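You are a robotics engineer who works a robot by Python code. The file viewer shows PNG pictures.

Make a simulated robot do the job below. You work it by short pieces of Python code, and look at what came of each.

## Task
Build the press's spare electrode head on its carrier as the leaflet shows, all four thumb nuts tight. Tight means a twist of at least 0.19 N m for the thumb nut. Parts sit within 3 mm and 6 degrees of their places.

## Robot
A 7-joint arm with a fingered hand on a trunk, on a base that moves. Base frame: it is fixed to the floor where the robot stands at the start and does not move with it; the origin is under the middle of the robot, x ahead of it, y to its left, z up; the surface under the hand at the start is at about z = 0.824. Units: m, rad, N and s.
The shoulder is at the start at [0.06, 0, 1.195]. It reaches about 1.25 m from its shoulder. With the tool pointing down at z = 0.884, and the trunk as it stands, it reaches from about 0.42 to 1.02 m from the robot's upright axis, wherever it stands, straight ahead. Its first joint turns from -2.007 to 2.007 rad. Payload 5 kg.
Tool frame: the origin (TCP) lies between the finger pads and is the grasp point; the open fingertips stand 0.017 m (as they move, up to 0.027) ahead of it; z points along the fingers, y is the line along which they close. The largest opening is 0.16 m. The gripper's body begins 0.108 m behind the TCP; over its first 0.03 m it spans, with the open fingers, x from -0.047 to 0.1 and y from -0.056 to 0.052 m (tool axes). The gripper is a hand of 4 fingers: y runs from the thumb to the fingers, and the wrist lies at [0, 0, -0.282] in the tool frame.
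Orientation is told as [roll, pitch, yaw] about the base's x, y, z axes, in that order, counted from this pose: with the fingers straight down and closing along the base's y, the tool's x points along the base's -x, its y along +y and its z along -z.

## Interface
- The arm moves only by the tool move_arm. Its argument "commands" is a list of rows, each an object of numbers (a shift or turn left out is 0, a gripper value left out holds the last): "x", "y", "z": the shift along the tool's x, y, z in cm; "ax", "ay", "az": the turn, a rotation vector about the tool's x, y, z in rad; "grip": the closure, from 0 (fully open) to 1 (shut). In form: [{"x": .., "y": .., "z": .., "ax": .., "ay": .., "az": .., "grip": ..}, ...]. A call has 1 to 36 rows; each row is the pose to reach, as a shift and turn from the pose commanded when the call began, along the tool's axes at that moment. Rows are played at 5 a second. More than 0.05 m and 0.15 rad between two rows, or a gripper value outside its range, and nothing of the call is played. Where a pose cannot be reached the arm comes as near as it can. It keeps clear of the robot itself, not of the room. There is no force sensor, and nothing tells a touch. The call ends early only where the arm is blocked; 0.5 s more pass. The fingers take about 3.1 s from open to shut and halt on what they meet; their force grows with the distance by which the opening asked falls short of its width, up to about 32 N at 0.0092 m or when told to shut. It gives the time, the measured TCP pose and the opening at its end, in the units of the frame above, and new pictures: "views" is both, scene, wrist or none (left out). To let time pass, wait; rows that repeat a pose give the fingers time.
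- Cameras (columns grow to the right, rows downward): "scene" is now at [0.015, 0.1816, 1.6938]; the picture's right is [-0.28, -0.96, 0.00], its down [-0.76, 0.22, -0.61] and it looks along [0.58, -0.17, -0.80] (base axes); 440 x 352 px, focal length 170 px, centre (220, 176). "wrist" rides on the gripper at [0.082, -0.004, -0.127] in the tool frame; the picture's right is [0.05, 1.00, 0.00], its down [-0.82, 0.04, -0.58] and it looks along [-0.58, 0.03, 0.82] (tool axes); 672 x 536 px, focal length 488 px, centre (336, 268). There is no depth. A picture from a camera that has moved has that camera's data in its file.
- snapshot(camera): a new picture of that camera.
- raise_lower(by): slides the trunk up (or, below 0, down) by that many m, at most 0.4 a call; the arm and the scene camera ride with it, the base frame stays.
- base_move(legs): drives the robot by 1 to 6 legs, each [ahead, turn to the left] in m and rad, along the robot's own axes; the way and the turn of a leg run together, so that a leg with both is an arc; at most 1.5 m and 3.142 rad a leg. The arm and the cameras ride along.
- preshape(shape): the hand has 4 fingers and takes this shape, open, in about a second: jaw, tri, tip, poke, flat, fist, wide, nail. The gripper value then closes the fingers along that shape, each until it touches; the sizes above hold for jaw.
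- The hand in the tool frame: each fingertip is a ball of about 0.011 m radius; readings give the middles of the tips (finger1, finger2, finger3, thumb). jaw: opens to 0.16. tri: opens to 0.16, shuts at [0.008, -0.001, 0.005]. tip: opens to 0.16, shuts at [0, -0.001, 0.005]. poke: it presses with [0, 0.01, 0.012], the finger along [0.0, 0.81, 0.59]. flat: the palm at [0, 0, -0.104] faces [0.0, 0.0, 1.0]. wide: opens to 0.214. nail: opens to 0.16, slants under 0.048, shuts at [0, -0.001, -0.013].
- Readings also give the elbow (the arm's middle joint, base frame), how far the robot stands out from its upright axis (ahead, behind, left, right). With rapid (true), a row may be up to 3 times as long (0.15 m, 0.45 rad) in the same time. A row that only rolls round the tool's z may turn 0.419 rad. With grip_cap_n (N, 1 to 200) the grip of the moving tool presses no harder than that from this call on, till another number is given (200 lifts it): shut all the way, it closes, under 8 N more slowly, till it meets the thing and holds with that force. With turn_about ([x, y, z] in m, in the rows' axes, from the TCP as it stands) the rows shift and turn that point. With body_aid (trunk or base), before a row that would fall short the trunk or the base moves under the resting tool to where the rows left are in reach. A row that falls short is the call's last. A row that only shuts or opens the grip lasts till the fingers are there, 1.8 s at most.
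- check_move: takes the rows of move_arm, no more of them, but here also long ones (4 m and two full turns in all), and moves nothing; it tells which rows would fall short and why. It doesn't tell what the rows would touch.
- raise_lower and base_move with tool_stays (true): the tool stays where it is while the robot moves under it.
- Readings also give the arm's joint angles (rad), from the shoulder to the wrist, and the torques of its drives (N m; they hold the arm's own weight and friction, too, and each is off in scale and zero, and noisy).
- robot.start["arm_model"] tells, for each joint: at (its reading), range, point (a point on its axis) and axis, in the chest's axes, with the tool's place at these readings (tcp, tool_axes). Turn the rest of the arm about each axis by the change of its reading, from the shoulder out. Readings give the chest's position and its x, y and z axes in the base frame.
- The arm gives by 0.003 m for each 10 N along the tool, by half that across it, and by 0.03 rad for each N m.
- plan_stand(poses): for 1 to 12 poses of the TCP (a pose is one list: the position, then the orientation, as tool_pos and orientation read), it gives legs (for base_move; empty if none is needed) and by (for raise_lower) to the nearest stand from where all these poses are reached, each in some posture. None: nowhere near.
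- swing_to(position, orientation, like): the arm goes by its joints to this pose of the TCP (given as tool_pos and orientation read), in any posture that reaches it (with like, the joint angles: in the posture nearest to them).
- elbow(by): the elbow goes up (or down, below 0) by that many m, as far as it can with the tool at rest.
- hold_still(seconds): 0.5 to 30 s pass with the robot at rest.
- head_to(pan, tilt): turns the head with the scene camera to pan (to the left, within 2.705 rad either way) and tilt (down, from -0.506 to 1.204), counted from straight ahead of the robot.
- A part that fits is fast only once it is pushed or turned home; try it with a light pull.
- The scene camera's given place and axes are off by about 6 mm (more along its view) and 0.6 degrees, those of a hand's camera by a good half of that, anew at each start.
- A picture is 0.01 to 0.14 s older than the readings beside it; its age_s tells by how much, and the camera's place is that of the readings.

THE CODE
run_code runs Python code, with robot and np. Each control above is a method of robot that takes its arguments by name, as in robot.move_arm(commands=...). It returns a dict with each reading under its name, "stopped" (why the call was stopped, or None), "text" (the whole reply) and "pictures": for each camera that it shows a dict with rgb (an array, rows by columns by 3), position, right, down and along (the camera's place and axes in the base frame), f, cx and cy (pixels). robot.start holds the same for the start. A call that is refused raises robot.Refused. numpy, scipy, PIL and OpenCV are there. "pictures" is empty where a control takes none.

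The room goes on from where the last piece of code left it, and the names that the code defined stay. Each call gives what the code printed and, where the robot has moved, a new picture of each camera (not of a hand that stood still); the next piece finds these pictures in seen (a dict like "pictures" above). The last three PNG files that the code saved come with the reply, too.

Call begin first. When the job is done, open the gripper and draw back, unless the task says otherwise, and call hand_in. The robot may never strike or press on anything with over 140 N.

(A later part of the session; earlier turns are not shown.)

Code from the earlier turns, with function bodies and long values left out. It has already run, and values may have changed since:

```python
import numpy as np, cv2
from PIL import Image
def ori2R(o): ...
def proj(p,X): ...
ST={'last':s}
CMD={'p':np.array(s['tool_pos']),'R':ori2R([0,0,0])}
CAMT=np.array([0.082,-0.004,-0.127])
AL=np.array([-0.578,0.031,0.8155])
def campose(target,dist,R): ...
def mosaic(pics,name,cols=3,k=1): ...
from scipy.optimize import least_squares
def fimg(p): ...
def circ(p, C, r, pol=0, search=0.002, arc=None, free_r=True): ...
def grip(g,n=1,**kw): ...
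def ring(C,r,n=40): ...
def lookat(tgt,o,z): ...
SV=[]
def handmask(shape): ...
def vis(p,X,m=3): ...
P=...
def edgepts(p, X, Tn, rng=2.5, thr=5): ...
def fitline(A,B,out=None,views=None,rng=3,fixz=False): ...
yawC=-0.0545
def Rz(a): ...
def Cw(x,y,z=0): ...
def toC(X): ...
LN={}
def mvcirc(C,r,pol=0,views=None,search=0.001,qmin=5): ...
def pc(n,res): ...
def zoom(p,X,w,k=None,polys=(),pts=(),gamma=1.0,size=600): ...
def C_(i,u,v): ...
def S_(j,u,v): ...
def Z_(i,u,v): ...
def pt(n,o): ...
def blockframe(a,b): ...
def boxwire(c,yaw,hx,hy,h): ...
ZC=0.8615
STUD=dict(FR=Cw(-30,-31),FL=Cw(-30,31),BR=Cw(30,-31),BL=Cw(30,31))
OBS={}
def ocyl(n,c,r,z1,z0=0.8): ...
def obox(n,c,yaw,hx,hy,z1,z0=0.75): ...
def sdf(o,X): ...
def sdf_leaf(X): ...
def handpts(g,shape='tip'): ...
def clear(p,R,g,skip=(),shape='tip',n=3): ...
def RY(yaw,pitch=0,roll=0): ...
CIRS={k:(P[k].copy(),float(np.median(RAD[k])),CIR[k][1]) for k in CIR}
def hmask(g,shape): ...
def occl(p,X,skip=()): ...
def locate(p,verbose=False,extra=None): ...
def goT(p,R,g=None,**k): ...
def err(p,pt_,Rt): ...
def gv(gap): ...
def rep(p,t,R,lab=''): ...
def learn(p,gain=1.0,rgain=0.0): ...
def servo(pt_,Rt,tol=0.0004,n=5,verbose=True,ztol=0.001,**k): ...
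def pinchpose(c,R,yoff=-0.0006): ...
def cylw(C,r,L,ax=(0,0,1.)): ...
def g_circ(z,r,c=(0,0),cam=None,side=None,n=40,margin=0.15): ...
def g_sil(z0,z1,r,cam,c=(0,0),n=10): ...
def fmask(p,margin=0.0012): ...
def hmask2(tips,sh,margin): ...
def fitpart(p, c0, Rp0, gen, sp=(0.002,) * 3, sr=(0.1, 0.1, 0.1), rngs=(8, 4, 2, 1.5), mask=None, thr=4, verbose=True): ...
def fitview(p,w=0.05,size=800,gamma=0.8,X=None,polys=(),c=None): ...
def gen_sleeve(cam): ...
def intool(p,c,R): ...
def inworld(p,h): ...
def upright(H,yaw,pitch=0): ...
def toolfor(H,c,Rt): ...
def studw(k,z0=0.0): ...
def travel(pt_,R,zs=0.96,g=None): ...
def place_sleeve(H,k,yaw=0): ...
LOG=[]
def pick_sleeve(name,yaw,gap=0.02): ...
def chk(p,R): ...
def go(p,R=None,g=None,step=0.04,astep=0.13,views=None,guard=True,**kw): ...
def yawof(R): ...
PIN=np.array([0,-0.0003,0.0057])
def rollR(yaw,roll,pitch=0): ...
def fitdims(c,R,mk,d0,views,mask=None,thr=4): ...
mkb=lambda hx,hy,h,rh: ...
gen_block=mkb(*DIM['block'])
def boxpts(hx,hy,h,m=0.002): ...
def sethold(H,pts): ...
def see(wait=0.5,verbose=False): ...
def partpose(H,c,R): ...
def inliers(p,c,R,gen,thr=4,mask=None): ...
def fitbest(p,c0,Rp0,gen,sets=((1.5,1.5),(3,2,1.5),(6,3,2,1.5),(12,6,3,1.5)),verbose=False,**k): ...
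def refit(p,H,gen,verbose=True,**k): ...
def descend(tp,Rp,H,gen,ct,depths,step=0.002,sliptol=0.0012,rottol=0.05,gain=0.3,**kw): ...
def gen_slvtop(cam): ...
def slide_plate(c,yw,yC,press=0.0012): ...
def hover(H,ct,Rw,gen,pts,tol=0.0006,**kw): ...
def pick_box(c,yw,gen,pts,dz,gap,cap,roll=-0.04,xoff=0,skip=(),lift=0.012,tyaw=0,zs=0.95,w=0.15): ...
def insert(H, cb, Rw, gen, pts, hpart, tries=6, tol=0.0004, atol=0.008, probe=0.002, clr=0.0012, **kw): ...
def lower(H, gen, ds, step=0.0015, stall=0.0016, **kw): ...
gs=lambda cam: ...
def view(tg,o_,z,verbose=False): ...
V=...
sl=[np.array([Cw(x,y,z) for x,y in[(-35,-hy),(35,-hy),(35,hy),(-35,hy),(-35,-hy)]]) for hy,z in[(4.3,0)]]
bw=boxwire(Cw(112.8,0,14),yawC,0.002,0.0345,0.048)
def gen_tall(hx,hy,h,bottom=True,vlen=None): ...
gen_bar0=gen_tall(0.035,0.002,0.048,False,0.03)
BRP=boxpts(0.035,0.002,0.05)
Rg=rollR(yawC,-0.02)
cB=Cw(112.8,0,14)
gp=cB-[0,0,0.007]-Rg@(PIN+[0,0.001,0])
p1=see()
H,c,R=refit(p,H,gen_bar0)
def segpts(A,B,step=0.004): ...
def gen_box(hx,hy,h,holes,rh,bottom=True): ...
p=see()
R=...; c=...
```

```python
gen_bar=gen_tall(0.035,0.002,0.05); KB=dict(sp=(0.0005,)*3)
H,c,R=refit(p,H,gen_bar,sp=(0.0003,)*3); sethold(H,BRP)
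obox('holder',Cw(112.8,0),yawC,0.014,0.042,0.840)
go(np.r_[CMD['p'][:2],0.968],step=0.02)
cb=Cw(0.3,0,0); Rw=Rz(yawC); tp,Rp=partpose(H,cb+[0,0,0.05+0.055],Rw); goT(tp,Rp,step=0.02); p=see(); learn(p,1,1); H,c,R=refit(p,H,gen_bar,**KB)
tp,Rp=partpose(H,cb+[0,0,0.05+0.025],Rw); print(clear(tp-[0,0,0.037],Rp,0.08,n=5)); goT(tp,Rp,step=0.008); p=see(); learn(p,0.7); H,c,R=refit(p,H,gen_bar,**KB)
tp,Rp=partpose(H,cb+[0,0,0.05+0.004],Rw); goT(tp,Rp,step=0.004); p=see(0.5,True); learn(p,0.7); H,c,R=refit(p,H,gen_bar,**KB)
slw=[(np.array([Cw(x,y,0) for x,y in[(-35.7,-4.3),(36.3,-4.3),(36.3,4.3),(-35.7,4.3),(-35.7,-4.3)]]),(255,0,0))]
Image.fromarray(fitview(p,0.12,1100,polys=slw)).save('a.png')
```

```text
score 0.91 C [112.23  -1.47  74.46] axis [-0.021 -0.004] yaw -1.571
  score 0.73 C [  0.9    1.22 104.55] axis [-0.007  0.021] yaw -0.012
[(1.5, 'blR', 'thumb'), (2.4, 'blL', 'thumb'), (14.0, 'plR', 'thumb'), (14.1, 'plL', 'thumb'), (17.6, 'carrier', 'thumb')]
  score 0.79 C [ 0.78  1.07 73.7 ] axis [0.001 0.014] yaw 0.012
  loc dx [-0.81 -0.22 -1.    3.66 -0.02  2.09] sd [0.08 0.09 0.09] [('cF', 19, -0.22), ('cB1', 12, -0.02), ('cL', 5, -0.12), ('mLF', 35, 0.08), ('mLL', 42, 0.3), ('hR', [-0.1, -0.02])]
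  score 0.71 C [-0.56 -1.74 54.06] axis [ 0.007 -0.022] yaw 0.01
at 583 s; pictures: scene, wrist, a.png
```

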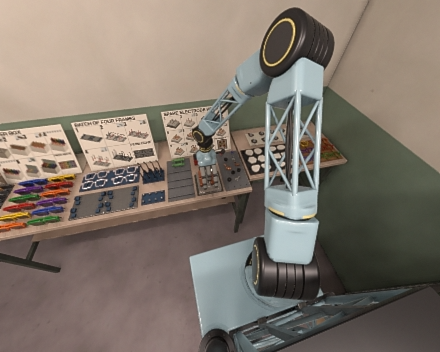

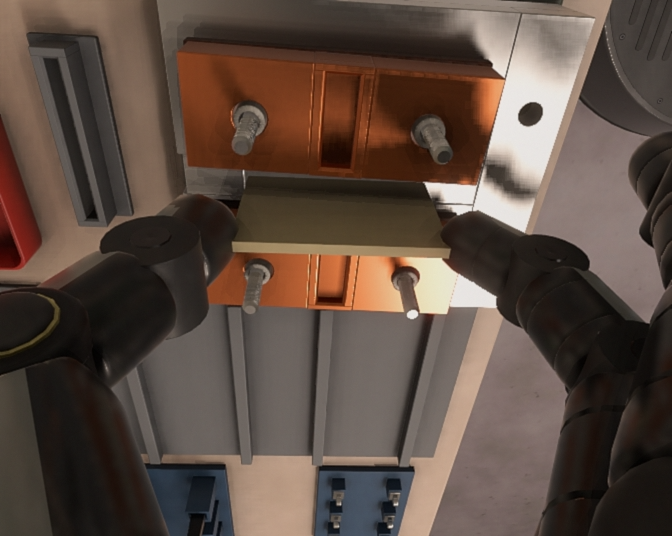

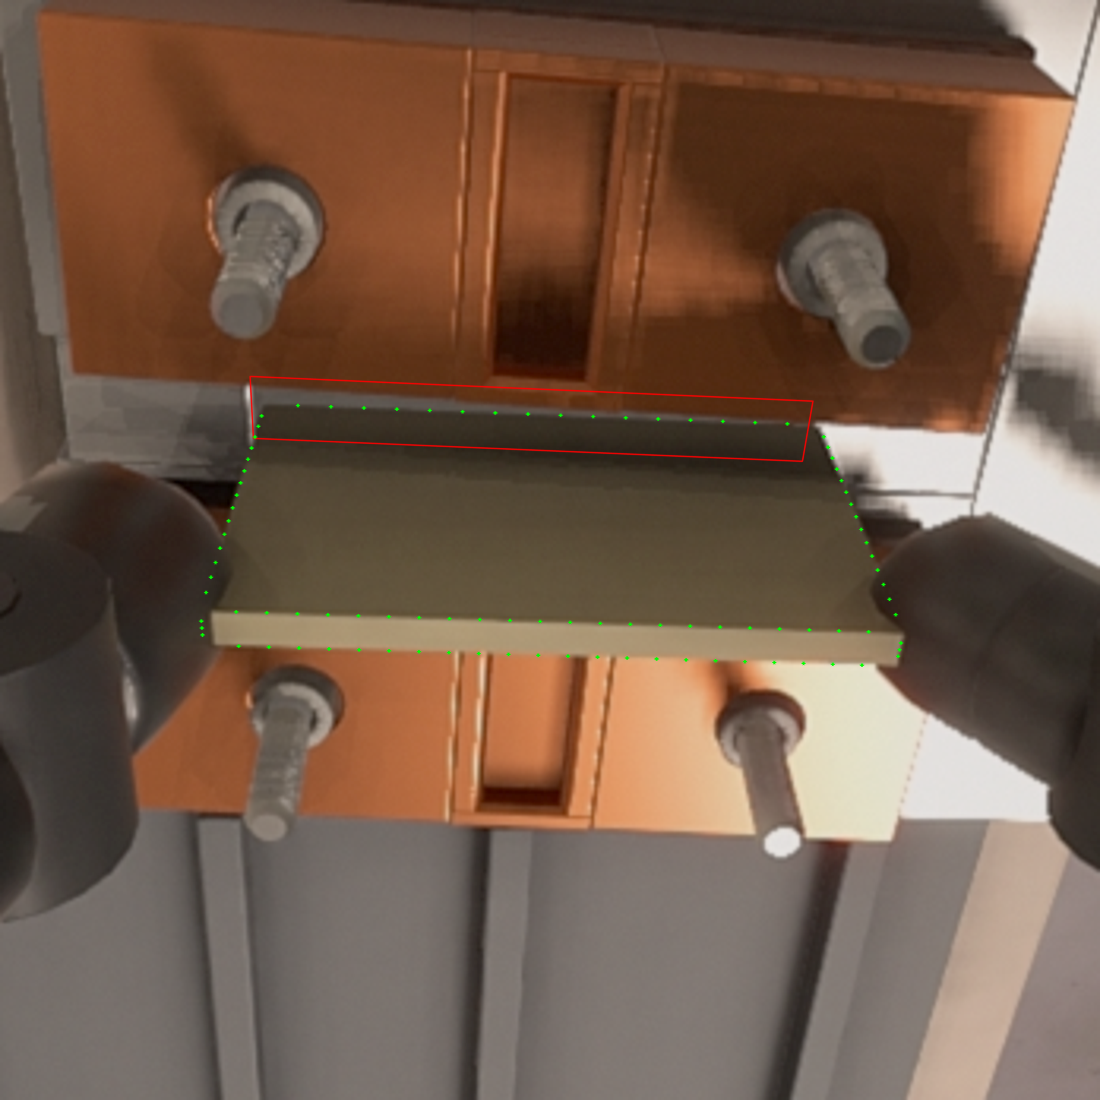

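```python
def addbox(n,c,yaw,hx,hy):
    R=Rz(yaw)
    for k,(a,b,o) in dict(F=((-hx,-hy+.002),(-hx,hy-.002),(-1,0)),B=((hx,-hy+.002),(hx,hy-.002),(1,0)),R=((-hx+.002,-hy),(hx-.002,-hy),(0,-1)),L=((-hx+.002,hy),(hx-.002,hy),(0,1))).items():
        LN[n+k]=(c+R@np.r_[a,0],c+R@np.r_[b,0],R@np.r_[o,0])
BLK={'R':(Cw(0.65,-30.9,21.45),yawC-0.0235),'L':(Cw(-0.7,31.1,21.7),yawC-0.02)}
for k,(c_,y_) in BLK.items(): addbox('bl'+k,c_,y_,0.0518,0.01885); obox('bl'+k,c_,y_,0.0515,0.0185,c_[2]-0.0008)
for k in STUD: CIRS['tip'+k]=(STUD[k]+[0,0,0.0459],0.00208,0); ocyl('stud'+k,STUD[k],0.003,ZC+0.0455)
good=[q for q in LOG if q.get('score',0)>0.88 and q['fit'][2] is gen_bar][-1]; Hb=intool(good,*good['fit'][:2])
p=see(0.5,True); print(Hb[0]*1000,H[0]*1000); c,R=inworld(p,Hb); print(toC(c),toC(c-0.05*R[:,2]),yawof(R)-yawC)
KB=dict(sp=(0.0003,)*3,sr=(0.003,)*3)
H,c,R=refit(p,Hb,gen_bar,**KB)
H,p,ok=insert(H,cb,Rw,gen_bar,BRP,0.05,tries=3,tol=0.0005,atol=0.02,probe=0.003,clr=0.0015,**KB); print(ok)
Image.fromarray(fitview(p,0.12,1100,polys=slw)).save('a.png')
```

```text
loc dx [-0.85 -0.3  -0.91  3.46 -0.08  2.06] sd [0.05 0.06 0.07] [('cF', 19, -0.25), ('cB1', 12, -0.06), ('cL', 5, -0.25), ('mLF', 35, 0.08), ('mLL', 42, 0.33), ('blRB', 8, 0.23), ('blRL', 15, -0.03), ('blLF', 3, 0.46), ('blLL', 20, 0.02), ('hR', [-0.07, 0.16]), ('tipFL', [0.23, -0.14])]
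[ 0.13805792  0.36560034 -2.82791427] [-0.6492127   0.16310216 -1.7575923 ]
[-0.64172501 -2.5830648  55.2447398 ] [-0.8886127  -1.20457748  5.26435545] 0.006620224543062075
  score 0.76 C [-0.6  -2.38 55.04] axis [ 0.002 -0.026] yaw 0.006
  aim [ 0.37 -0.62  0.45] [-0.008  0.001  0.005] 0.71
  aim [-0.42  0.32 -0.82] [ 0.001 -0.001  0.005] 0.73
 probe 0 [ 0.46  0.2  -2.84] [ 0.002 -0.002  0.007] slip [-0.06  0.08  0.38]
True
at 587 s; pictures: scene, wrist, a.png
```

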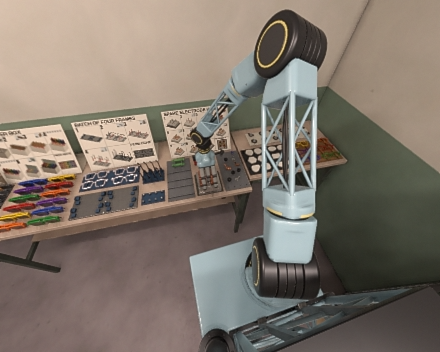

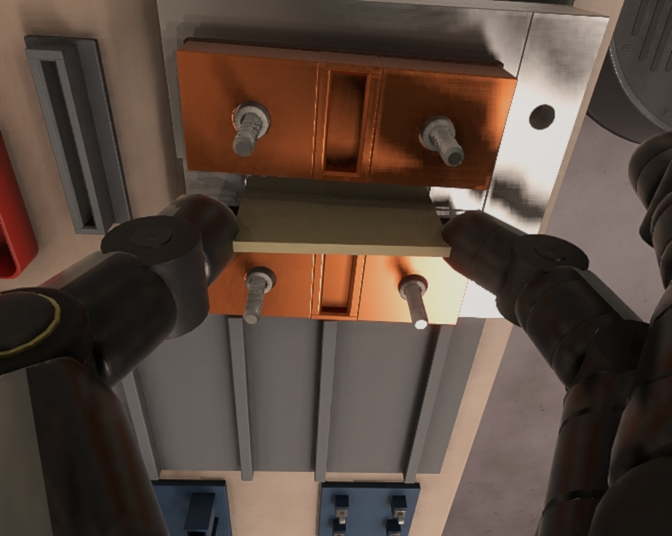

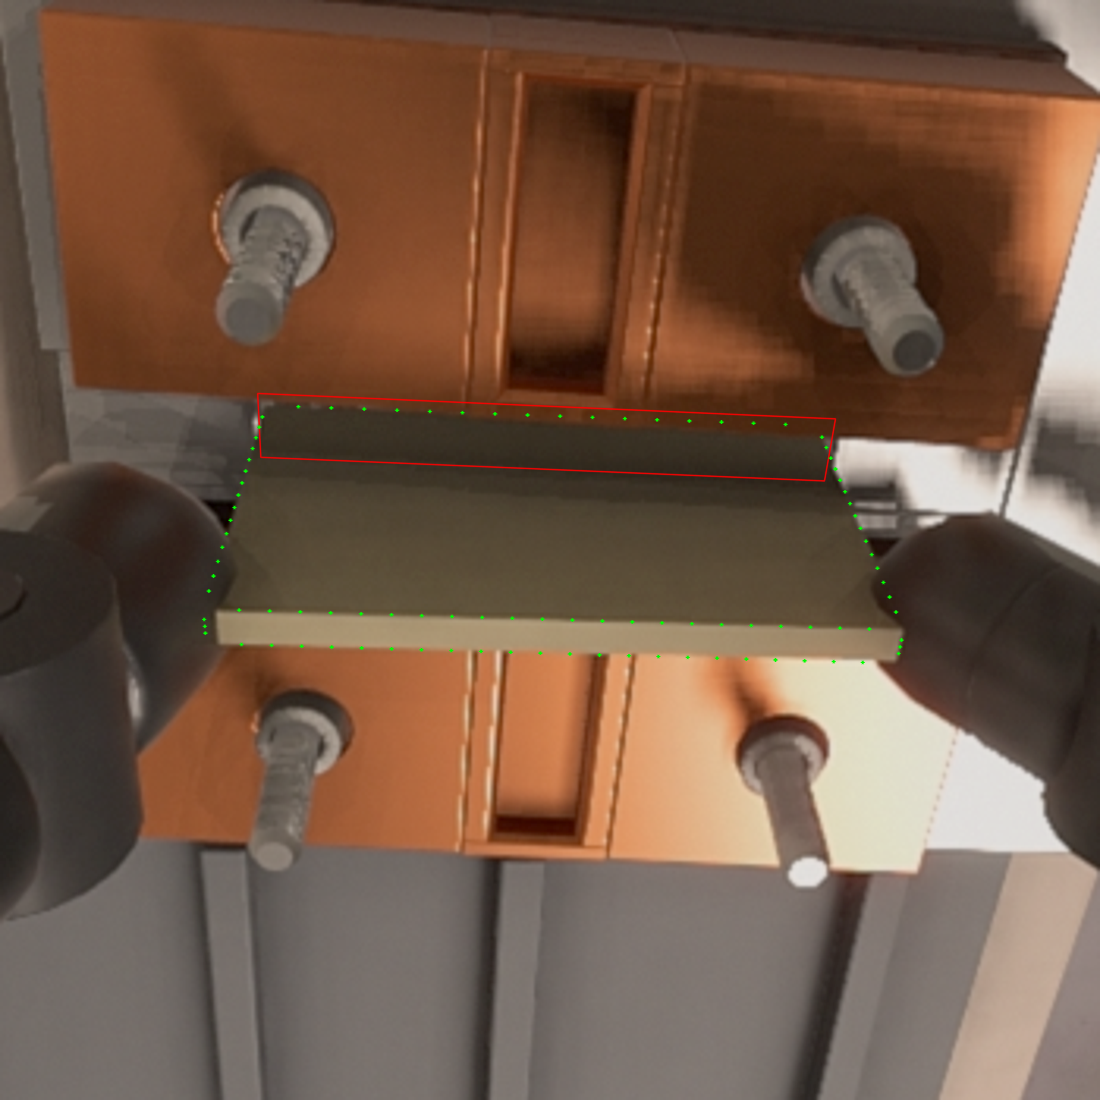

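```python
gen_bar2=gen_tall(0.035,0.002,0.05,False,0.04)
H,p,ok=lower(H,gen_bar2,[0.002,0.004,0.006,0.0075,0.009,0.0105],stall=0.0013,sp=(0.0005,)*3,sr=(0.005,)*3)
Image.fromarray(fitview(p,0.12,900,polys=slw)).save('a.png')
```

```text
down 2.0 C [-0.28  0.57 44.76] lag -0.07 tool lag 0.24 axis [-0.003  0.002] yaw 0.01 0.72
  down 4.0 C [-2.000e-01  3.000e-02  4.204e+01] lag -0.79 tool lag 0.14 axis [-0.003  0.002] yaw 0.01 0.8
  down 6.0 C [3.000e-02 2.100e-01 4.011e+01] lag -0.72 tool lag 0.3 axis [-0.004  0.003] yaw 0.009 0.7
  down 7.5 C [ 0.18  0.35 38.34] lag -0.99 tool lag 0.06 axis [-0.003  0.004] yaw 0.009 0.68
  down 9.0 C [ 0.27  0.4  36.93] lag -0.9 tool lag -0.1 axis [0.001 0.006] yaw 0.006 0.73
  down 10.5 C [ 0.33  0.56 36.74] lag 0.41 tool lag 1.07 axis [0.002 0.008] yaw 0.005 0.66
at 594 s; pictures: scene, wrist, a.png
```

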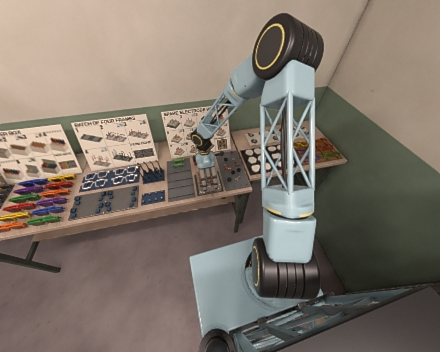

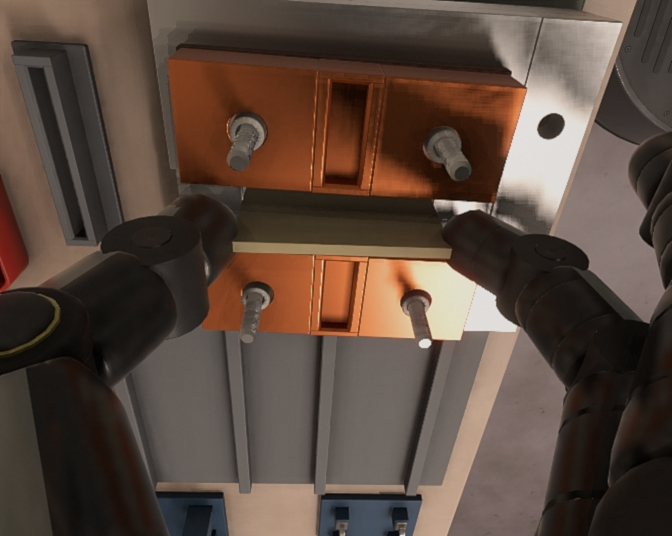

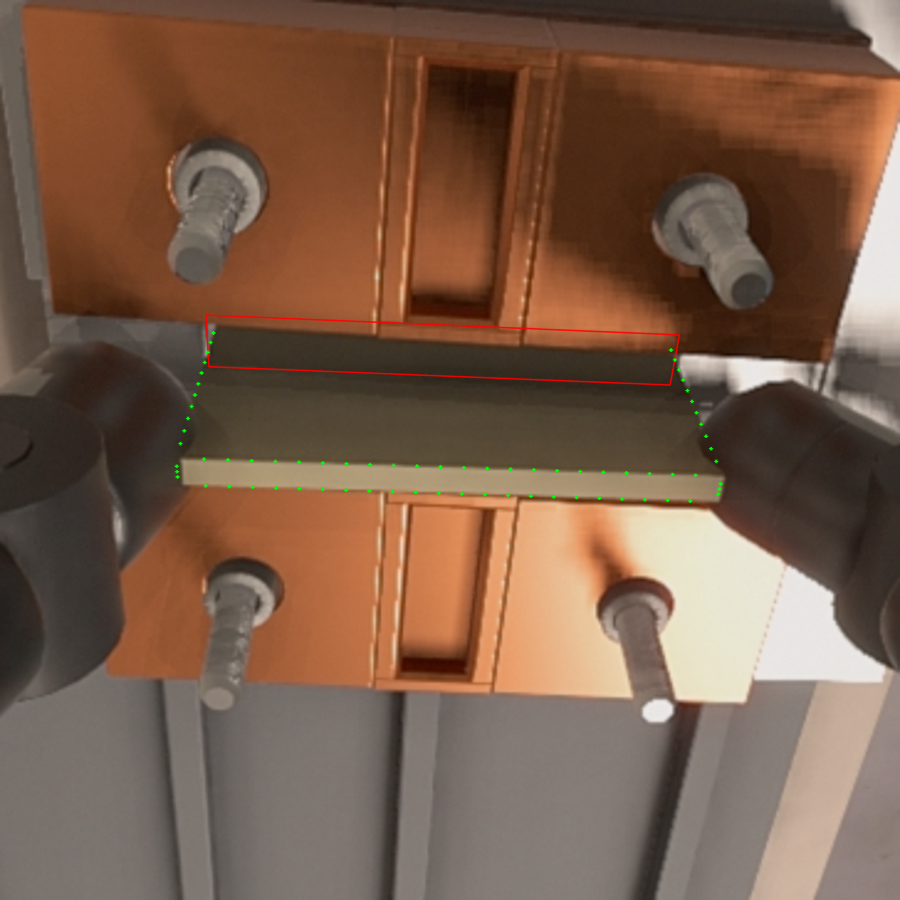

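```python
go(CMD['p']+[0,0,0.001]); grip(gv(0.082),1); sethold(None,None); go(CMD['p']+[0,0,0.05],step=0.01)
obox('bar',Cw(0.3,0),yawC,0.035,0.002,ZC+0.038); grip(gv(0.11))
V=[view(Cw(0,0,30),[0,0.0,1.57+yawC],0.95),view(Cw(0,0,30),[0,0.2,yawC],0.95)]
gen_bar3=gen_tall(0.035,0.002,0.05,False,0.016)
for q in V: fitbest(q,Cw(0.3,0,38),Rz(yawC),gen_bar3,verbose=True,sp=(0.002,)*3,sr=(0.02,)*3)
V2=[view(P['red']+[0,-0.04,-0.015],[0,-0.2,yawC],0.92),view(P['red']+[0,-0.04,-0.015],[0,0.4,yawC],0.92)]
go([0.75,-0.08,0.95],RY(0))
V2.append(view(P['red']+[0,-0.03,-0.015],[0,0.0,yawC+0.7],0.93))
def nipw(c): return [ring(c,0.0033),(ring(c-[0,0,0.012],0.0075),(0,200,255)),(ring(c-[0,0,0.022],0.0075),(255,255,0))]
mosaic([zoom(q,P[k]-[0,0,0.015],0.045,polys=nipw(P[k]),size=600,gamma=0.7)[0] for k in('red','blue') for q in V2],'a.png',cols=3)
```

```text
score 0.92 C [-0.13 -0.18 37.92] axis [-0.003  0.004] yaw 0.004
  score 0.89 C [-0.07 -0.17 37.49] axis [ 0.002 -0.008] yaw 0.009
at 611 s; pictures: scene, wrist, a.png
```

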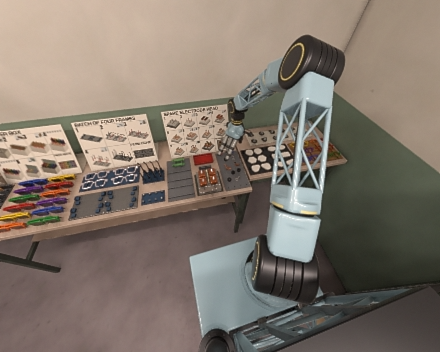

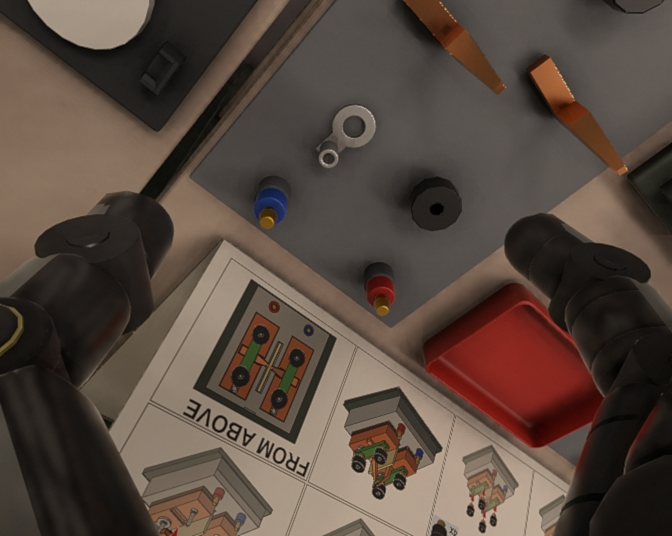

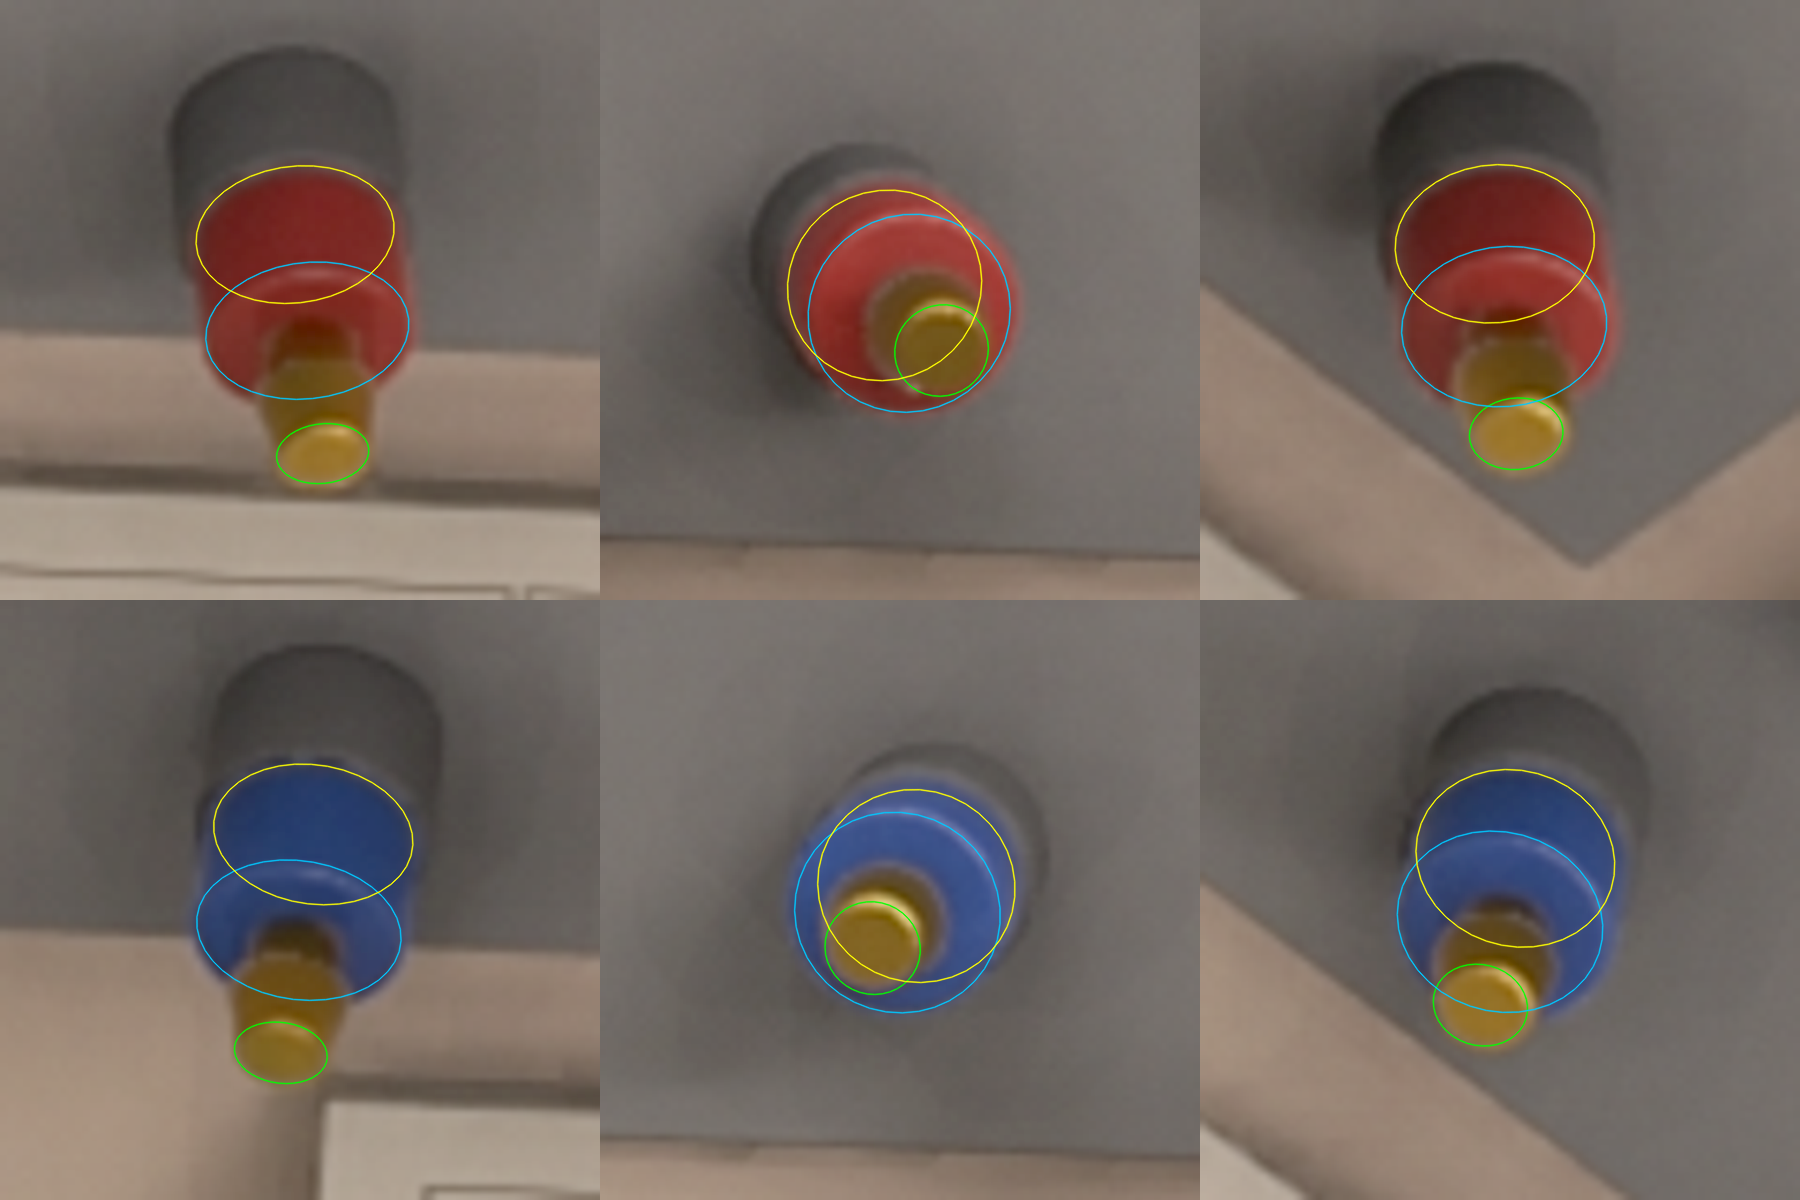

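```python
def mk_nip(rc,hc,hb,rb,peg=None):
    def gen(cam):
        X,T=g_circ(0,rc,cam=cam,side='far',n=64,margin=0.0)
        # drop points hidden by the barb
        d=cam-X; t=np.clip(-(X[:,:2]*d[:,:2]).sum(1)/(d[:,:2]**2).sum(1),0,hb/d[:,2]); k=np.linalg.norm(X[:,:2]+d[:,:2]*t[:,None],axis=1)>0.0055
        G=dict(ct=(X[k],T[k]),cb=g_circ(-hc,rc,cam=cam,side='near',n=64),sil=g_sil(-hc+0.001,-0.001,rc,cam,n=5),bt=g_circ(hb,rb,cam=cam,side='far',n=32,margin=0))
        if peg:
            X,T=g_circ(-hc-peg[1],peg[0],cam=cam,side='near',n=40,margin=0.5); G['peg']=(X,T)
        return G
    return gen
dN=np.array([0.008,0.010,0.0115,0.0035]); NP={}
def mvfit(c,R,gen,views,rot=False):
    x=np.zeros(4)
    for rng in (3,2,1.5):
        M=[]
        for p in views:
            cc=c+x[:3]; RR=Rz(x[3])@R; G=gen(RR.T@(p['position']-cc)); X=np.concatenate([g[0] for g in G.values()]);T=np.concatenate([g[1] for g in G.values()]); v=vis(p,cc+X@RR.T,4)
            if v.sum()<5: continue
            uv,n,gm,ok=edgepts(p,cc+X[v]@RR.T,T[v]@RR.T,rng,4); M.append((p,X[v][ok],uv[ok],n[ok]))
        f=lambda x: np.concatenate([((proj(p,c+x[:3]+X@(Rz(x[3])@R).T)-uv)*n).sum(1) for p,X,uv,n in M]+[[x[3]/(0.3 if rot else 1e-5)]])
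        o=least_squares(f,x,loss='cauchy',f_scale=0.4,x_scale=[1e-3]*3+[0.03]); x=o.x
    return c+x[:3],Rz(x[3])@R,np.median(np.abs(o.fun))
NV=V2+[SV[1],SV[3],SV[4]]
for it in range(2):
    for k in('red','blue'):
        NP[k],_,e=mvfit(NP.get(k,P[k]-[0,0,0.011]),np.eye(3),mk_nip(*dN),NV); print(k,NP[k]*1000,e)
    dN=(fitdims(NP['red'],np.eye(3),mk_nip,dN,NV)+fitdims(NP['blue'],np.eye(3),mk_nip,dN,NV))/2; print(dN*1000)
_hp=handpts
def handpts(g,shape='tip',closed=False):
    X,r,nm=_hp(g,shape)
    if closed and shape!='jaw':
        X=np.r_[X,[[.03,.108,-.002],[-.03,.108,-.002],[.03,.116,-.007],[-.03,.116,-.007]]]; r=np.r_[r,[.0115]*4]; nm=nm+['f1c','f3c']*2
    return X,r,nm
def clear(p,R,g,skip=(),shape='tip',n=3,closed=True):
    X,r,nm=handpts(g,shape,closed); X=np.array(p)+X@R.T; out=[]
    for k,o in OBS.items():
        if k in skip: continue
        d=sdf(o,X)-r; i=d.argmin(); out.append((round(float(d[i])*1000,1),k,nm[i]))
    d=sdf_leaf(X)-r; i=d.argmin(); out.append((round(float(d[i])*1000,1),'leaflet',nm[i]))
    return sorted(out)[:n]
for k in('red','blue'):
    for yw in(-0.3,0,0.3,0.6,0.9,1.2):
        R=rollR(yawC+yw,-0.06); print(k,yw,clear(NP[k]-[0,0,0.002]-R@PIN,R,0.026,skip=[k,k+'t']))
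```

```text
red [830.27733838 -60.3719682  848.05124554] 0.4678515814640099
blue [ 825.74477616 -140.19049133  847.95545912] 0.4081851460908269
[ 7.73310131  9.99672841 11.3497593   3.35314091]
red [830.07502645 -60.33689269 848.16890742] 0.19695073244333267
blue [ 825.65277214 -140.09887988  848.1165971 ] 0.1689942469816142
[ 7.71850708  9.98732354 11.29071406  3.41624867]
red -0.3 [(-3.4, 'leaflet', 'f3c'), (2.8, 'tray', 'f1c'), (7.8, 'table', 'thumb')]
red 0 [(2.8, 'tray', 'f1c'), (7.8, 'table', 'thumb'), (21.5, 'bluet', 'thumb')]
red 0.3 [(2.8, 'tray', 'f3c'), (7.8, 'table', 'thumb'), (14.1, 'holder', 'f1c')]
red 0.6 [(2.8, 'tray', 'f3c'), (7.8, 'table', 'thumb'), (13.2, 'holder', 'f1c')]
red 0.9 [(4.9, 'tray', 'f3c'), (7.8, 'table', 'thumb'), (11.3, 'holder', 'f3c')]
red 1.2 [(-5.0, 'e1', 'f1c'), (7.8, 'table', 'thumb'), (15.8, 'leaflet', 'thumb')]
blue -0.3 [(-3.3, 'leaflet', 'f3c'), (7.7, 'table', 'thumb'), (8.8, 'lenses', 'thumb')]
blue 0 [(7.5, 'lenses', 'thumb'), (7.7, 'table', 'thumb'), (20.0, 'tray', 'f1')]
blue 0.3 [(7.7, 'table', 'thumb'), (8.8, 'lenses', 'thumb'), (13.4, 'n4', 'f1c')]
blue 0.6 [(7.7, 'table', 'thumb'), (11.1, 'n4', 'f1c'), (12.6, 'lenses', 'thumb')]
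blue 0.9 [(2.2, 'e1', 'f1'), (7.1, 'lug2b', 'finger'), (7.2, 'e2', 'f1c')]
blue 1.2 [(-15.8, 'e2', 'f1c'), (2.2, 'lug2b', 'finger'), (7.7, 'table', 'thumb')]
at 611 s; pictures: none, as the robot has not moved
```

```python
gen_nip=mk_nip(*dN)
def cylpts(r,z0,z1): return np.r_[ring([0,0,z0],r,12),ring([0,0,z1],r,12)]
NPTS=np.r_[cylpts(0.010,-0.012,0.001),cylpts(0.006,-0.024,0.013)]
def pick_round(c,gen,pts,yaw,dz,gap,cap,roll,skip=(),lifts=(0.014,0.04),zs=0.95,w=0.05,pitch=0,**kw):
    Rg=rollR(yawC+yaw,roll,pitch); gp=c-[0,0,dz]-Rg@(PIN+[0,0.0008,0]); print(clear(gp,Rg,gap,skip=skip))
    travel(gp,Rg,zs=zs,g=gv(gap)); goT(gp+[0,0,0.04],Rg,step=0.02); p=see(); learn(p); goT(gp+[0,0,0.018],Rg,step=0.006); p=see(); learn(p,0.7)
    p0=servo(gp,Rg,step=0.004,tol=0.0005,n=4)
    for k in skip: OBS.pop(k,None); CIRS.pop(k,None)
    grip(1.0,2,grip_cap_n=cap); p1=see(); print(p1['gap'],p1['tips'].tolist())
    c,R=fitbest(p1,c,np.eye(3),gen,sp=(0.0005,0.0005,0.0005),verbose=True,**kw); H=intool(p1,c,R); sethold(H,pts); ims=[fitview(p1,w,600)]
    for i,l in enumerate(lifts):
        goT(gp+[0,0,l],Rg,step=0.003 if i==0 else 0.015); p=see(); H,c,R=refit(p,H,gen,sp=(0.0004,)*3,**kw); print(H[0]*1000,H[1][:,2],p['gap'])
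    return H,gp,Rg,ims+[fitview(p,w,600)]
H,gp,Rg,ims=pick_round(NP['red'],gen_nip,NPTS,0.15,0.0025,0.026,8,-0.075,skip=['red','redt'],zs=0.93)
p=ST['pic']; c,R=inworld(p,H)
ims.append(zoom(p,c-[0,0,0.008],0.04,polys=[(ring(c-R[:,2]*0.02,0.004),(255,0,0))],size=600,gamma=0.7)[0])
mosaic(ims,'a.png',cols=3)
```

```text
[(3.9, 'tray', 'f1c'), (6.8, 'table', 'thumb'), (20.6, 'bluet', 'thumb')]
 servo 0 [ 0.69  0.46 -0.09] [-0.5  3.3  5.9] sd [0.33 0.2  0.47]
 servo 1 [-1.1  -0.56  0.74] [-0.8  3.4  5.6] sd [0.33 0.2  0.47]
 servo 2 [ 0.16  0.96 -0.8 ] [-2.1  2.5  4.8] sd [0.33 0.2  0.47]
 servo 3 [-0.36 -0.04 -0.67] [-1.6  1.3  5.8] sd [0.33 0.2  0.47]
0.0139 [[0.0307, 0.1001, 0.0023], [0.0, 0.0151, 0.0063], [-0.0299, 0.0964, 0.0033], [0.0002, -0.0194, 0.003]]
  score 0.81 C [ 203.09 -128.63  -13.37] axis [ 0.024 -0.041] yaw 0.043
  score 0.65 C [ 203.36 -128.58    1.57] axis [ 0.041 -0.018] yaw 0.043
[-0.4869609  -0.4624359   2.41814543] [-0.03660953  0.05206148 -0.99797262] 0.0139
  score 0.88 C [ 203.   -128.02   28.65] axis [ 0.011 -0.02 ] yaw 0.042
[-0.71655955 -0.40543296  2.30007071] [-0.00521199  0.05264851 -0.9985995 ] 0.0139
at 626 s; pictures: scene, wrist, a.png
```

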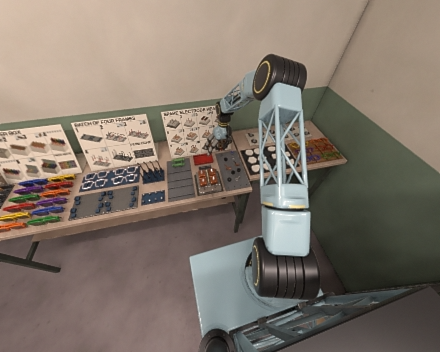

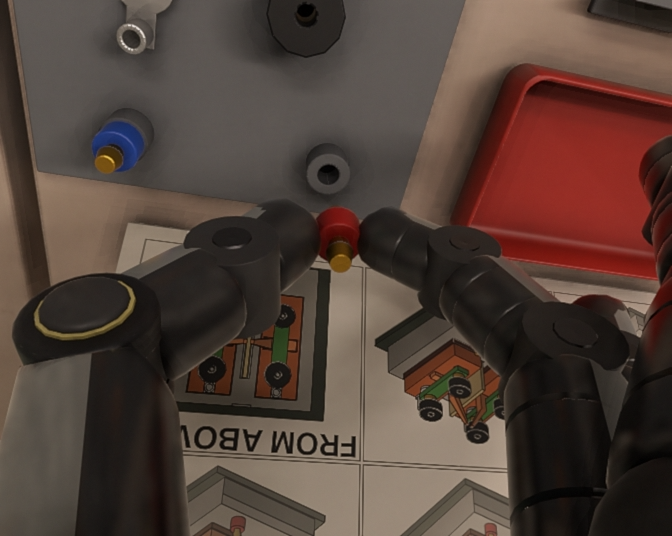

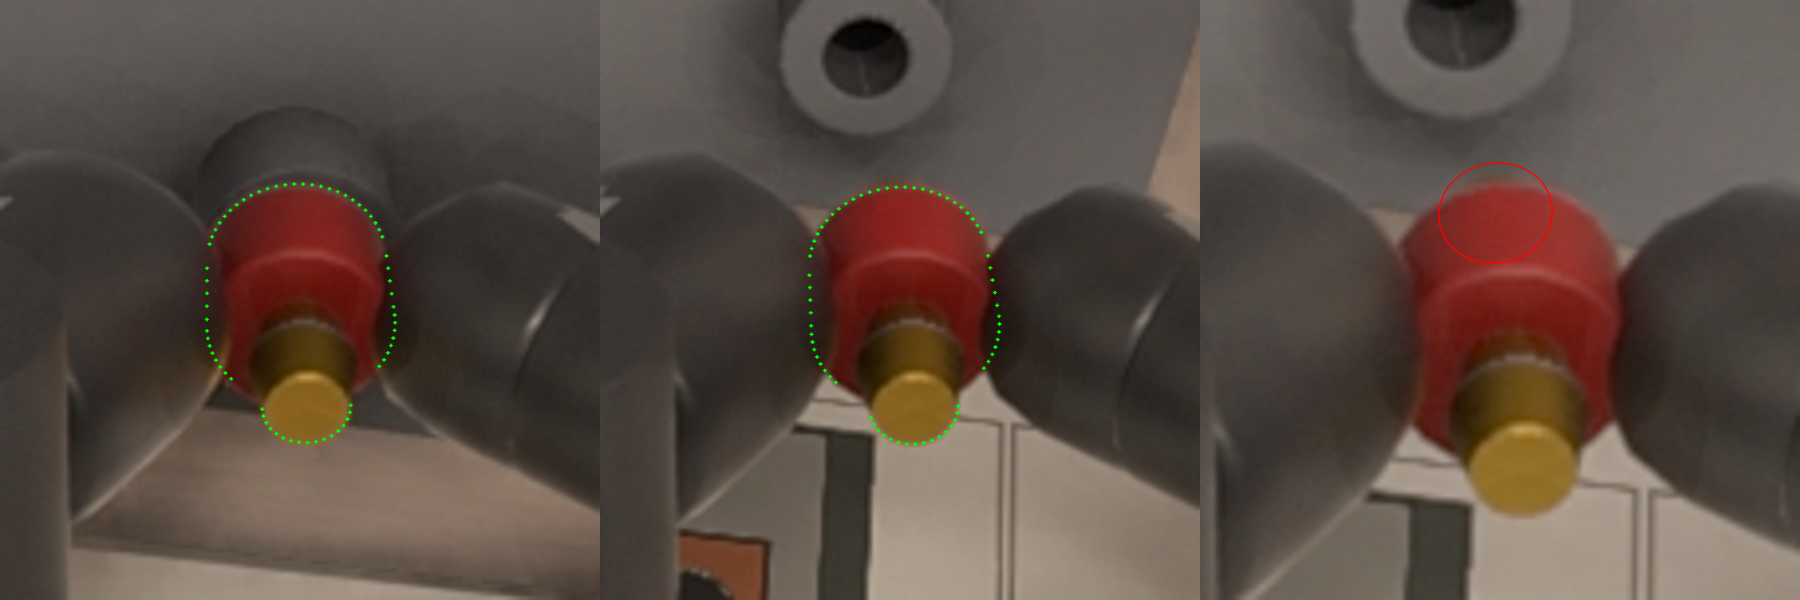

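```python
def handpts(g,shape='tip',closed=False):
    X,r,nm=_hp(g,shape)
    if closed and shape!='jaw':
        X=np.r_[X,[[.03,.098,.004],[-.03,.098,.004],[.03,.114,-.006],[-.03,.114,-.006]]]; r=np.r_[r,[.0115]*4]; nm=nm+['f1c','f3c']*2
    return X,r,nm
p=ST['pic']; hc,rr,q=circ(p,NP['red']-[0,0,0.010],0.0045,1); print(hc*1000,rr,q,NP['red']*1000)
CIRS['holdR']=(np.r_[NP['red'][:2],0.8381],rr,1)
KN=dict(sp=(0.0003,)*3,sr=(0.02,0.02,0.02))
Hn=H; Rp=upright(H,yawC+0.15); Rw=Rp@H[1]; cb=np.r_[hc[:2],0.8381]
tp=toolfor(H,cb+[0,0,0.019+0.008],Rp); goT(tp,Rp,step=0.006); p=see(); learn(p,0.7)
H,p,ok=insert(H,cb,Rw,gen_nip,NPTS,0.019,tries=3,tol=0.0005,atol=0.2,probe=0.003,clr=0.002,**KN); print(ok)
if ok: H,p,ok=lower(H,gen_nip,[0.002,0.004,0.0055],**KN)
Image.fromarray(fitview(p,0.05,700)).save('a.png')
```

```text
[829.90101112 -60.41847675 838.16890742] 0.004482845914646736 (26.983139038085938, 0.10703934261833915) [830.07502645 -60.33689269 848.16890742]
  aim [-1.38  0.15  0.61] [-0.031  0.005  0.005] 0.75
  aim [0.1  0.58 0.07] [-0.015  0.001 -0.003] 0.84
  aim [-0.04  0.55 -1.24] [-0.006  0.01  -0.004] 0.82
  aim [-0.91 -0.36  1.32] [ 0.002 -0.003  0.007] 0.79
  aim [ 0.43  0.25 -1.72] [ 0.001 -0.002 -0.003] 0.81
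 probe 0 [ 0.19  0.03 -3.06] [ 0.     0.012 -0.003] slip [ 0.01  0.03 -0.06]
True
  down 2.0 C [ 202.8  -128.3    -9.26] lag 0.18 tool lag 0.15 axis [ 0.016 -0.008] yaw 0.031 0.85
  down 4.0 C [ 203.   -128.08  -10.84] lag 0.6 tool lag 0.52 axis [ 0.006 -0.027] yaw 0.03 0.78
  down 5.5 C [ 203.28 -127.64  -13.31] lag -0.36 tool lag -0.51 axis [-0.002 -0.024] yaw 0.032 0.86
at 638 s; pictures: scene, wrist, a.png
```

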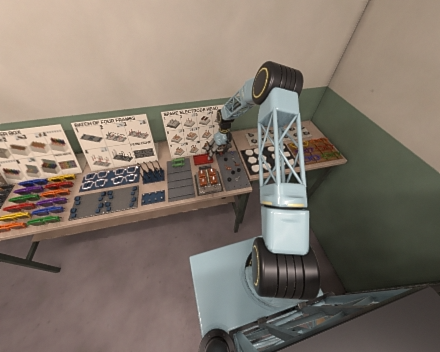

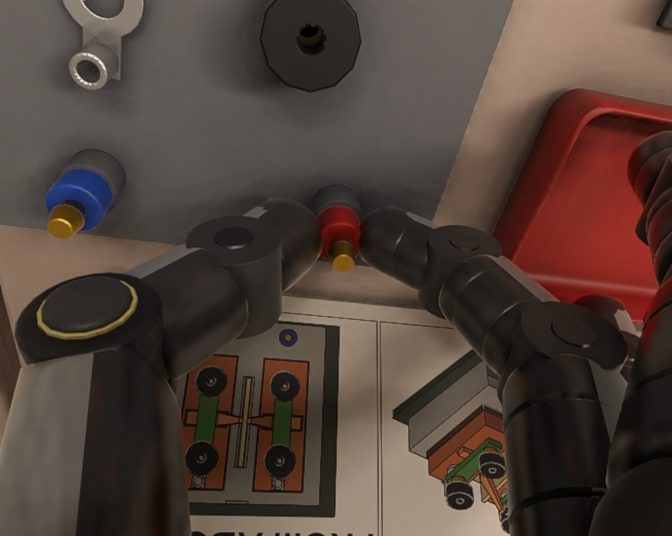

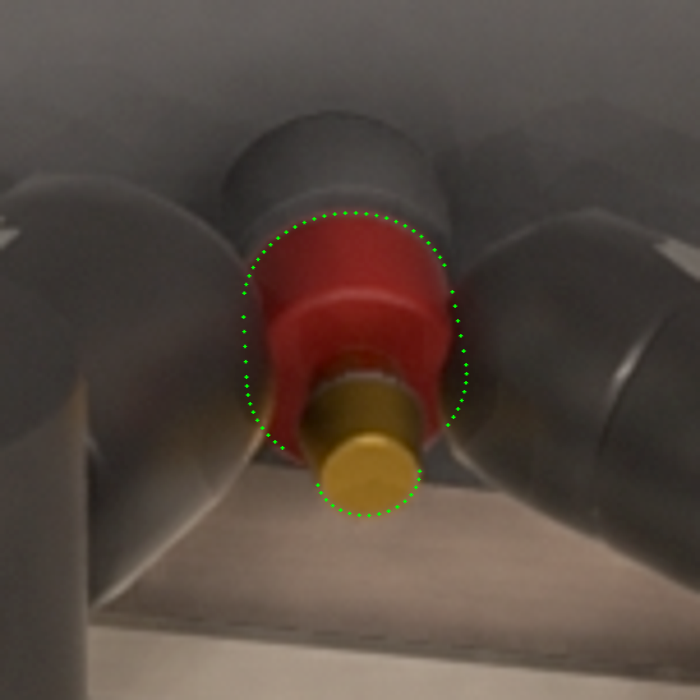

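```python
grip(gv(0.026),1); sethold(None,None); CIRS.pop('holdR')
def regrip_round(c,gen,pts,yaw,dz,gap,cap,roll,skip=(),lifts=(0.014,0.04),w=0.05,pitch=0,g=1.0,**kw):
    Rg=rollR(yawC+yaw,roll,pitch); gp=c-[0,0,dz]-Rg@(PIN+[0,0.0008,0])
    goT(gp+[0,0,0.003],Rg,g=gv(gap),step=0.004)
    for i in range(4):
        p=see(); c1,R1=fitbest(p,c,np.eye(3),gen,sp=(0.001,0.001,0.0001),sr=(0.003,)*3,**kw); learn(p,0.6)
        if i==0 or p['score']>0.6: c=np.r_[(c[:2]+c1[:2])/2,c[2]]
        gp=c-[0,0,dz]-Rg@(PIN+[0,0.0008,0]); e=Rg.T@(p['pt']-gp+np.r_[c[:2]-c1[:2],0]); print('  pre',(e*1000).round(2),round(p['score'],2))
        if i and abs(e[0])<0.0004 and abs(e[1])<0.0007 and abs(e[2])<0.0008: break
        if i<3: goT(gp,Rg,step=0.003)
    for k in skip: OBS.pop(k,None); CIRS.pop(k,None)
    grip(g,2,grip_cap_n=cap); p1=see(); print(p1['gap'],p1['tips'].tolist())
    c,R=fitbest(p1,c1,np.eye(3),gen,sp=(0.0005,0.0005,0.0005),verbose=True,**kw); H=intool(p1,c,R); sethold(H,pts); ims=[fitview(p1,w,600)]
    for i,l in enumerate(lifts):
        goT(gp+[0,0,l],Rg,step=0.003 if i==0 else 0.015); p=see(); H,c,R=refit(p,H,gen,sp=(0.0004,)*3,**kw); print(H[0]*1000,H[1][:,2],p['gap'])
    return H,gp,Rg,ims+[fitview(p,w,600)]
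H,gp,Rg,ims=regrip_round(NP['red'],gen_nip,NPTS,0.15,-0.008,0.022,7,-0.07)
mosaic(ims,'a.png',cols=2)
```

```text
pre [ 0.45 -0.62 -2.6 ] 0.59
  pre [ 0.64 -0.   -1.68] 0.71
  pre [-0.63  0.03  1.28] 0.59
  pre [-0.28 -0.07 -0.17] 0.66
0.0046 [[0.0305, 0.0977, 0.0036], [-0.001, 0.0108, 0.0062], [-0.0297, 0.0981, 0.0042], [-0.0002, -0.0149, 0.0043]]
  score 0.78 C [ 203.55 -127.81  -13.31] axis [0.046 0.037] yaw 0.054
  score 0.71 C [ 202.12 -128.42    0.97] axis [0.058 0.065] yaw 0.056
[ 0.40812713 -0.59019579 13.92207482] [-0.06379915  0.13058149 -0.98938271] 0.0046
  score 0.69 C [ 202.47 -128.21   26.79] axis [0.007 0.034] yaw 0.056
[ 0.40197095 -0.60613869 13.93833359] [-0.01002144  0.10636245 -0.99427692] 0.0046
at 650 s; pictures: scene, wrist, a.png
```

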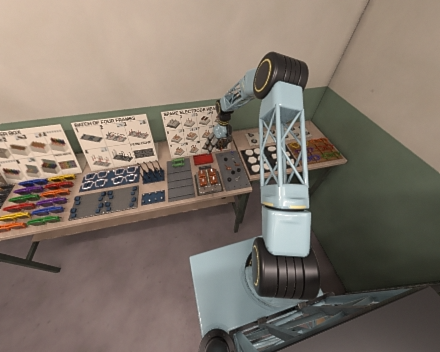

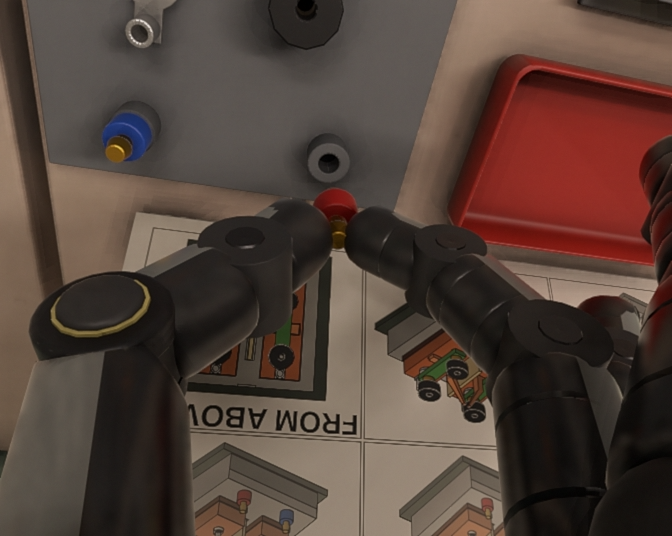

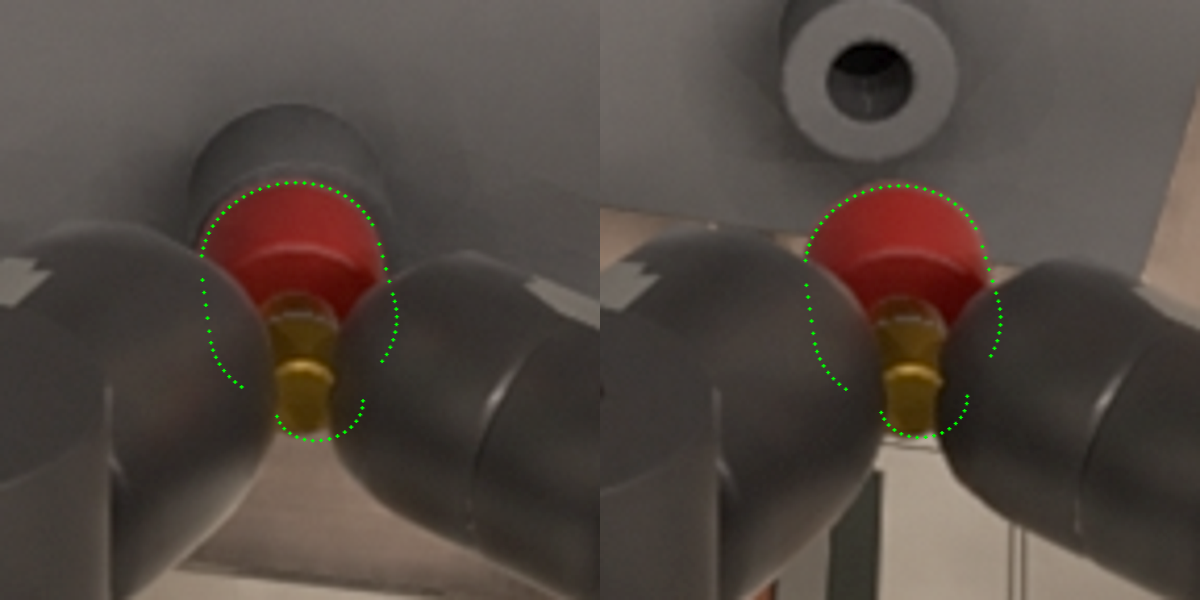

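```python
def tmask(p):
    f=fimg(p); sat=f.max(-1)-f.min(-1); m=((sat<16)&(f.mean(-1)<75)&(fmask(p,0.0025)>0)).astype(np.uint8)
    m=cv2.morphologyEx(m,cv2.MORPH_OPEN,np.ones((3,3),np.uint8)); return cv2.dilate(m,np.ones((4,4),np.uint8))|fmask(p,-0.003)
def gen_nip2(cam):
    G=gen_nip(cam); G['btn']=g_circ(dN[2],dN[3],cam=cam,side='near',n=32,margin=0.2); G['ctn']=g_circ(-0.0002,dN[0],cam=cam,side='near',n=48,margin=0.3); return G
ims=[]
for q in LOG[-4:]:
    h0=(np.array([0.0004,-0.0006,0.0139]),Rg.T)
    c,R=fitpart(q,*inworld(q,h0),gen_nip2,sp=(0.0005,0.001,0.0005),sr=(0.05,)*3,rngs=(3,2,1.5),mask=tmask(q)); h=intool(q,c,R); print(h[0]*1000,h[1][:,2],R[:,2]); ims.append(fitview(q,0.04,480))
mosaic(ims,'a.png',cols=4)
```

```text
fit dx [ 0.35  0.66 -0.32] drot [ 0.008  0.013 -0.045] sd [0.21 0.07 0.38] [0.004 0.004 0.039] [('ct', 16, 0.19, 0.33), ('cb', 25, -0.09, 0.19), ('sil', 8, 0.19, 0.42), ('bt', 17, 0.22, 0.22), ('btn', 14, 0.12, 0.26), ('ctn', 16, 0.39, 0.45)]
[-6.78281452e-03  5.00353755e-03  1.42675702e+01] [-0.01162983  0.06029844 -0.99811264] [ 0.01230705 -0.01036796  0.99987051]
  fit dx [ 0.24 -0.21 -0.18] drot [ 0.045  0.023 -0.003] sd [0.21 0.09 0.4 ] [0.007 0.005 0.05 ] [('cb', 22, -0.02, 0.16), ('bt', 7, 0.13, 0.13), ('btn', 9, -0.02, 0.11), ('ctn', 9, 0.69, 0.69)]
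[ 0.18543978 -0.84431739 14.06091133] [-0.01816951  0.02268379 -0.99957757] [ 0.0223285  -0.04725129  0.99863344]
  fit dx [-0.05 -0.6  -0.08] drot [0.016 0.039 0.   ] sd [0.21 0.09 0.41] [0.006 0.005 0.05 ] [('cb', 22, -0.06, 0.17), ('sil', 2, -0.45, 0.77), ('bt', 6, -0.03, 0.03), ('btn', 9, -0.09, 0.12), ('ctn', 11, 1.03, 1.03)]
[ 0.50505291 -1.20067863 13.93201977] [-0.03725171  0.05082724 -0.99801248] [ 0.03890905 -0.01756409  0.99908838]
  fit dx [ 0.13 -0.55 -0.2 ] drot [ 0.015  0.025 -0.001] sd [0.21 0.09 0.41] [0.007 0.005 0.05 ] [('cb', 24, -0.03, 0.29), ('sil', 4, -0.18, 0.18), ('bt', 6, 0.23, 0.23), ('btn', 7, 0.11, 0.11), ('ctn', 6, 0.92, 0.92)]
[ 0.3210651  -1.17596983 14.05926589] [-0.02342811  0.05228979 -0.9983571 ] [ 0.02558631 -0.01831077  0.99950491]
at 650 s; pictures: a.png
```

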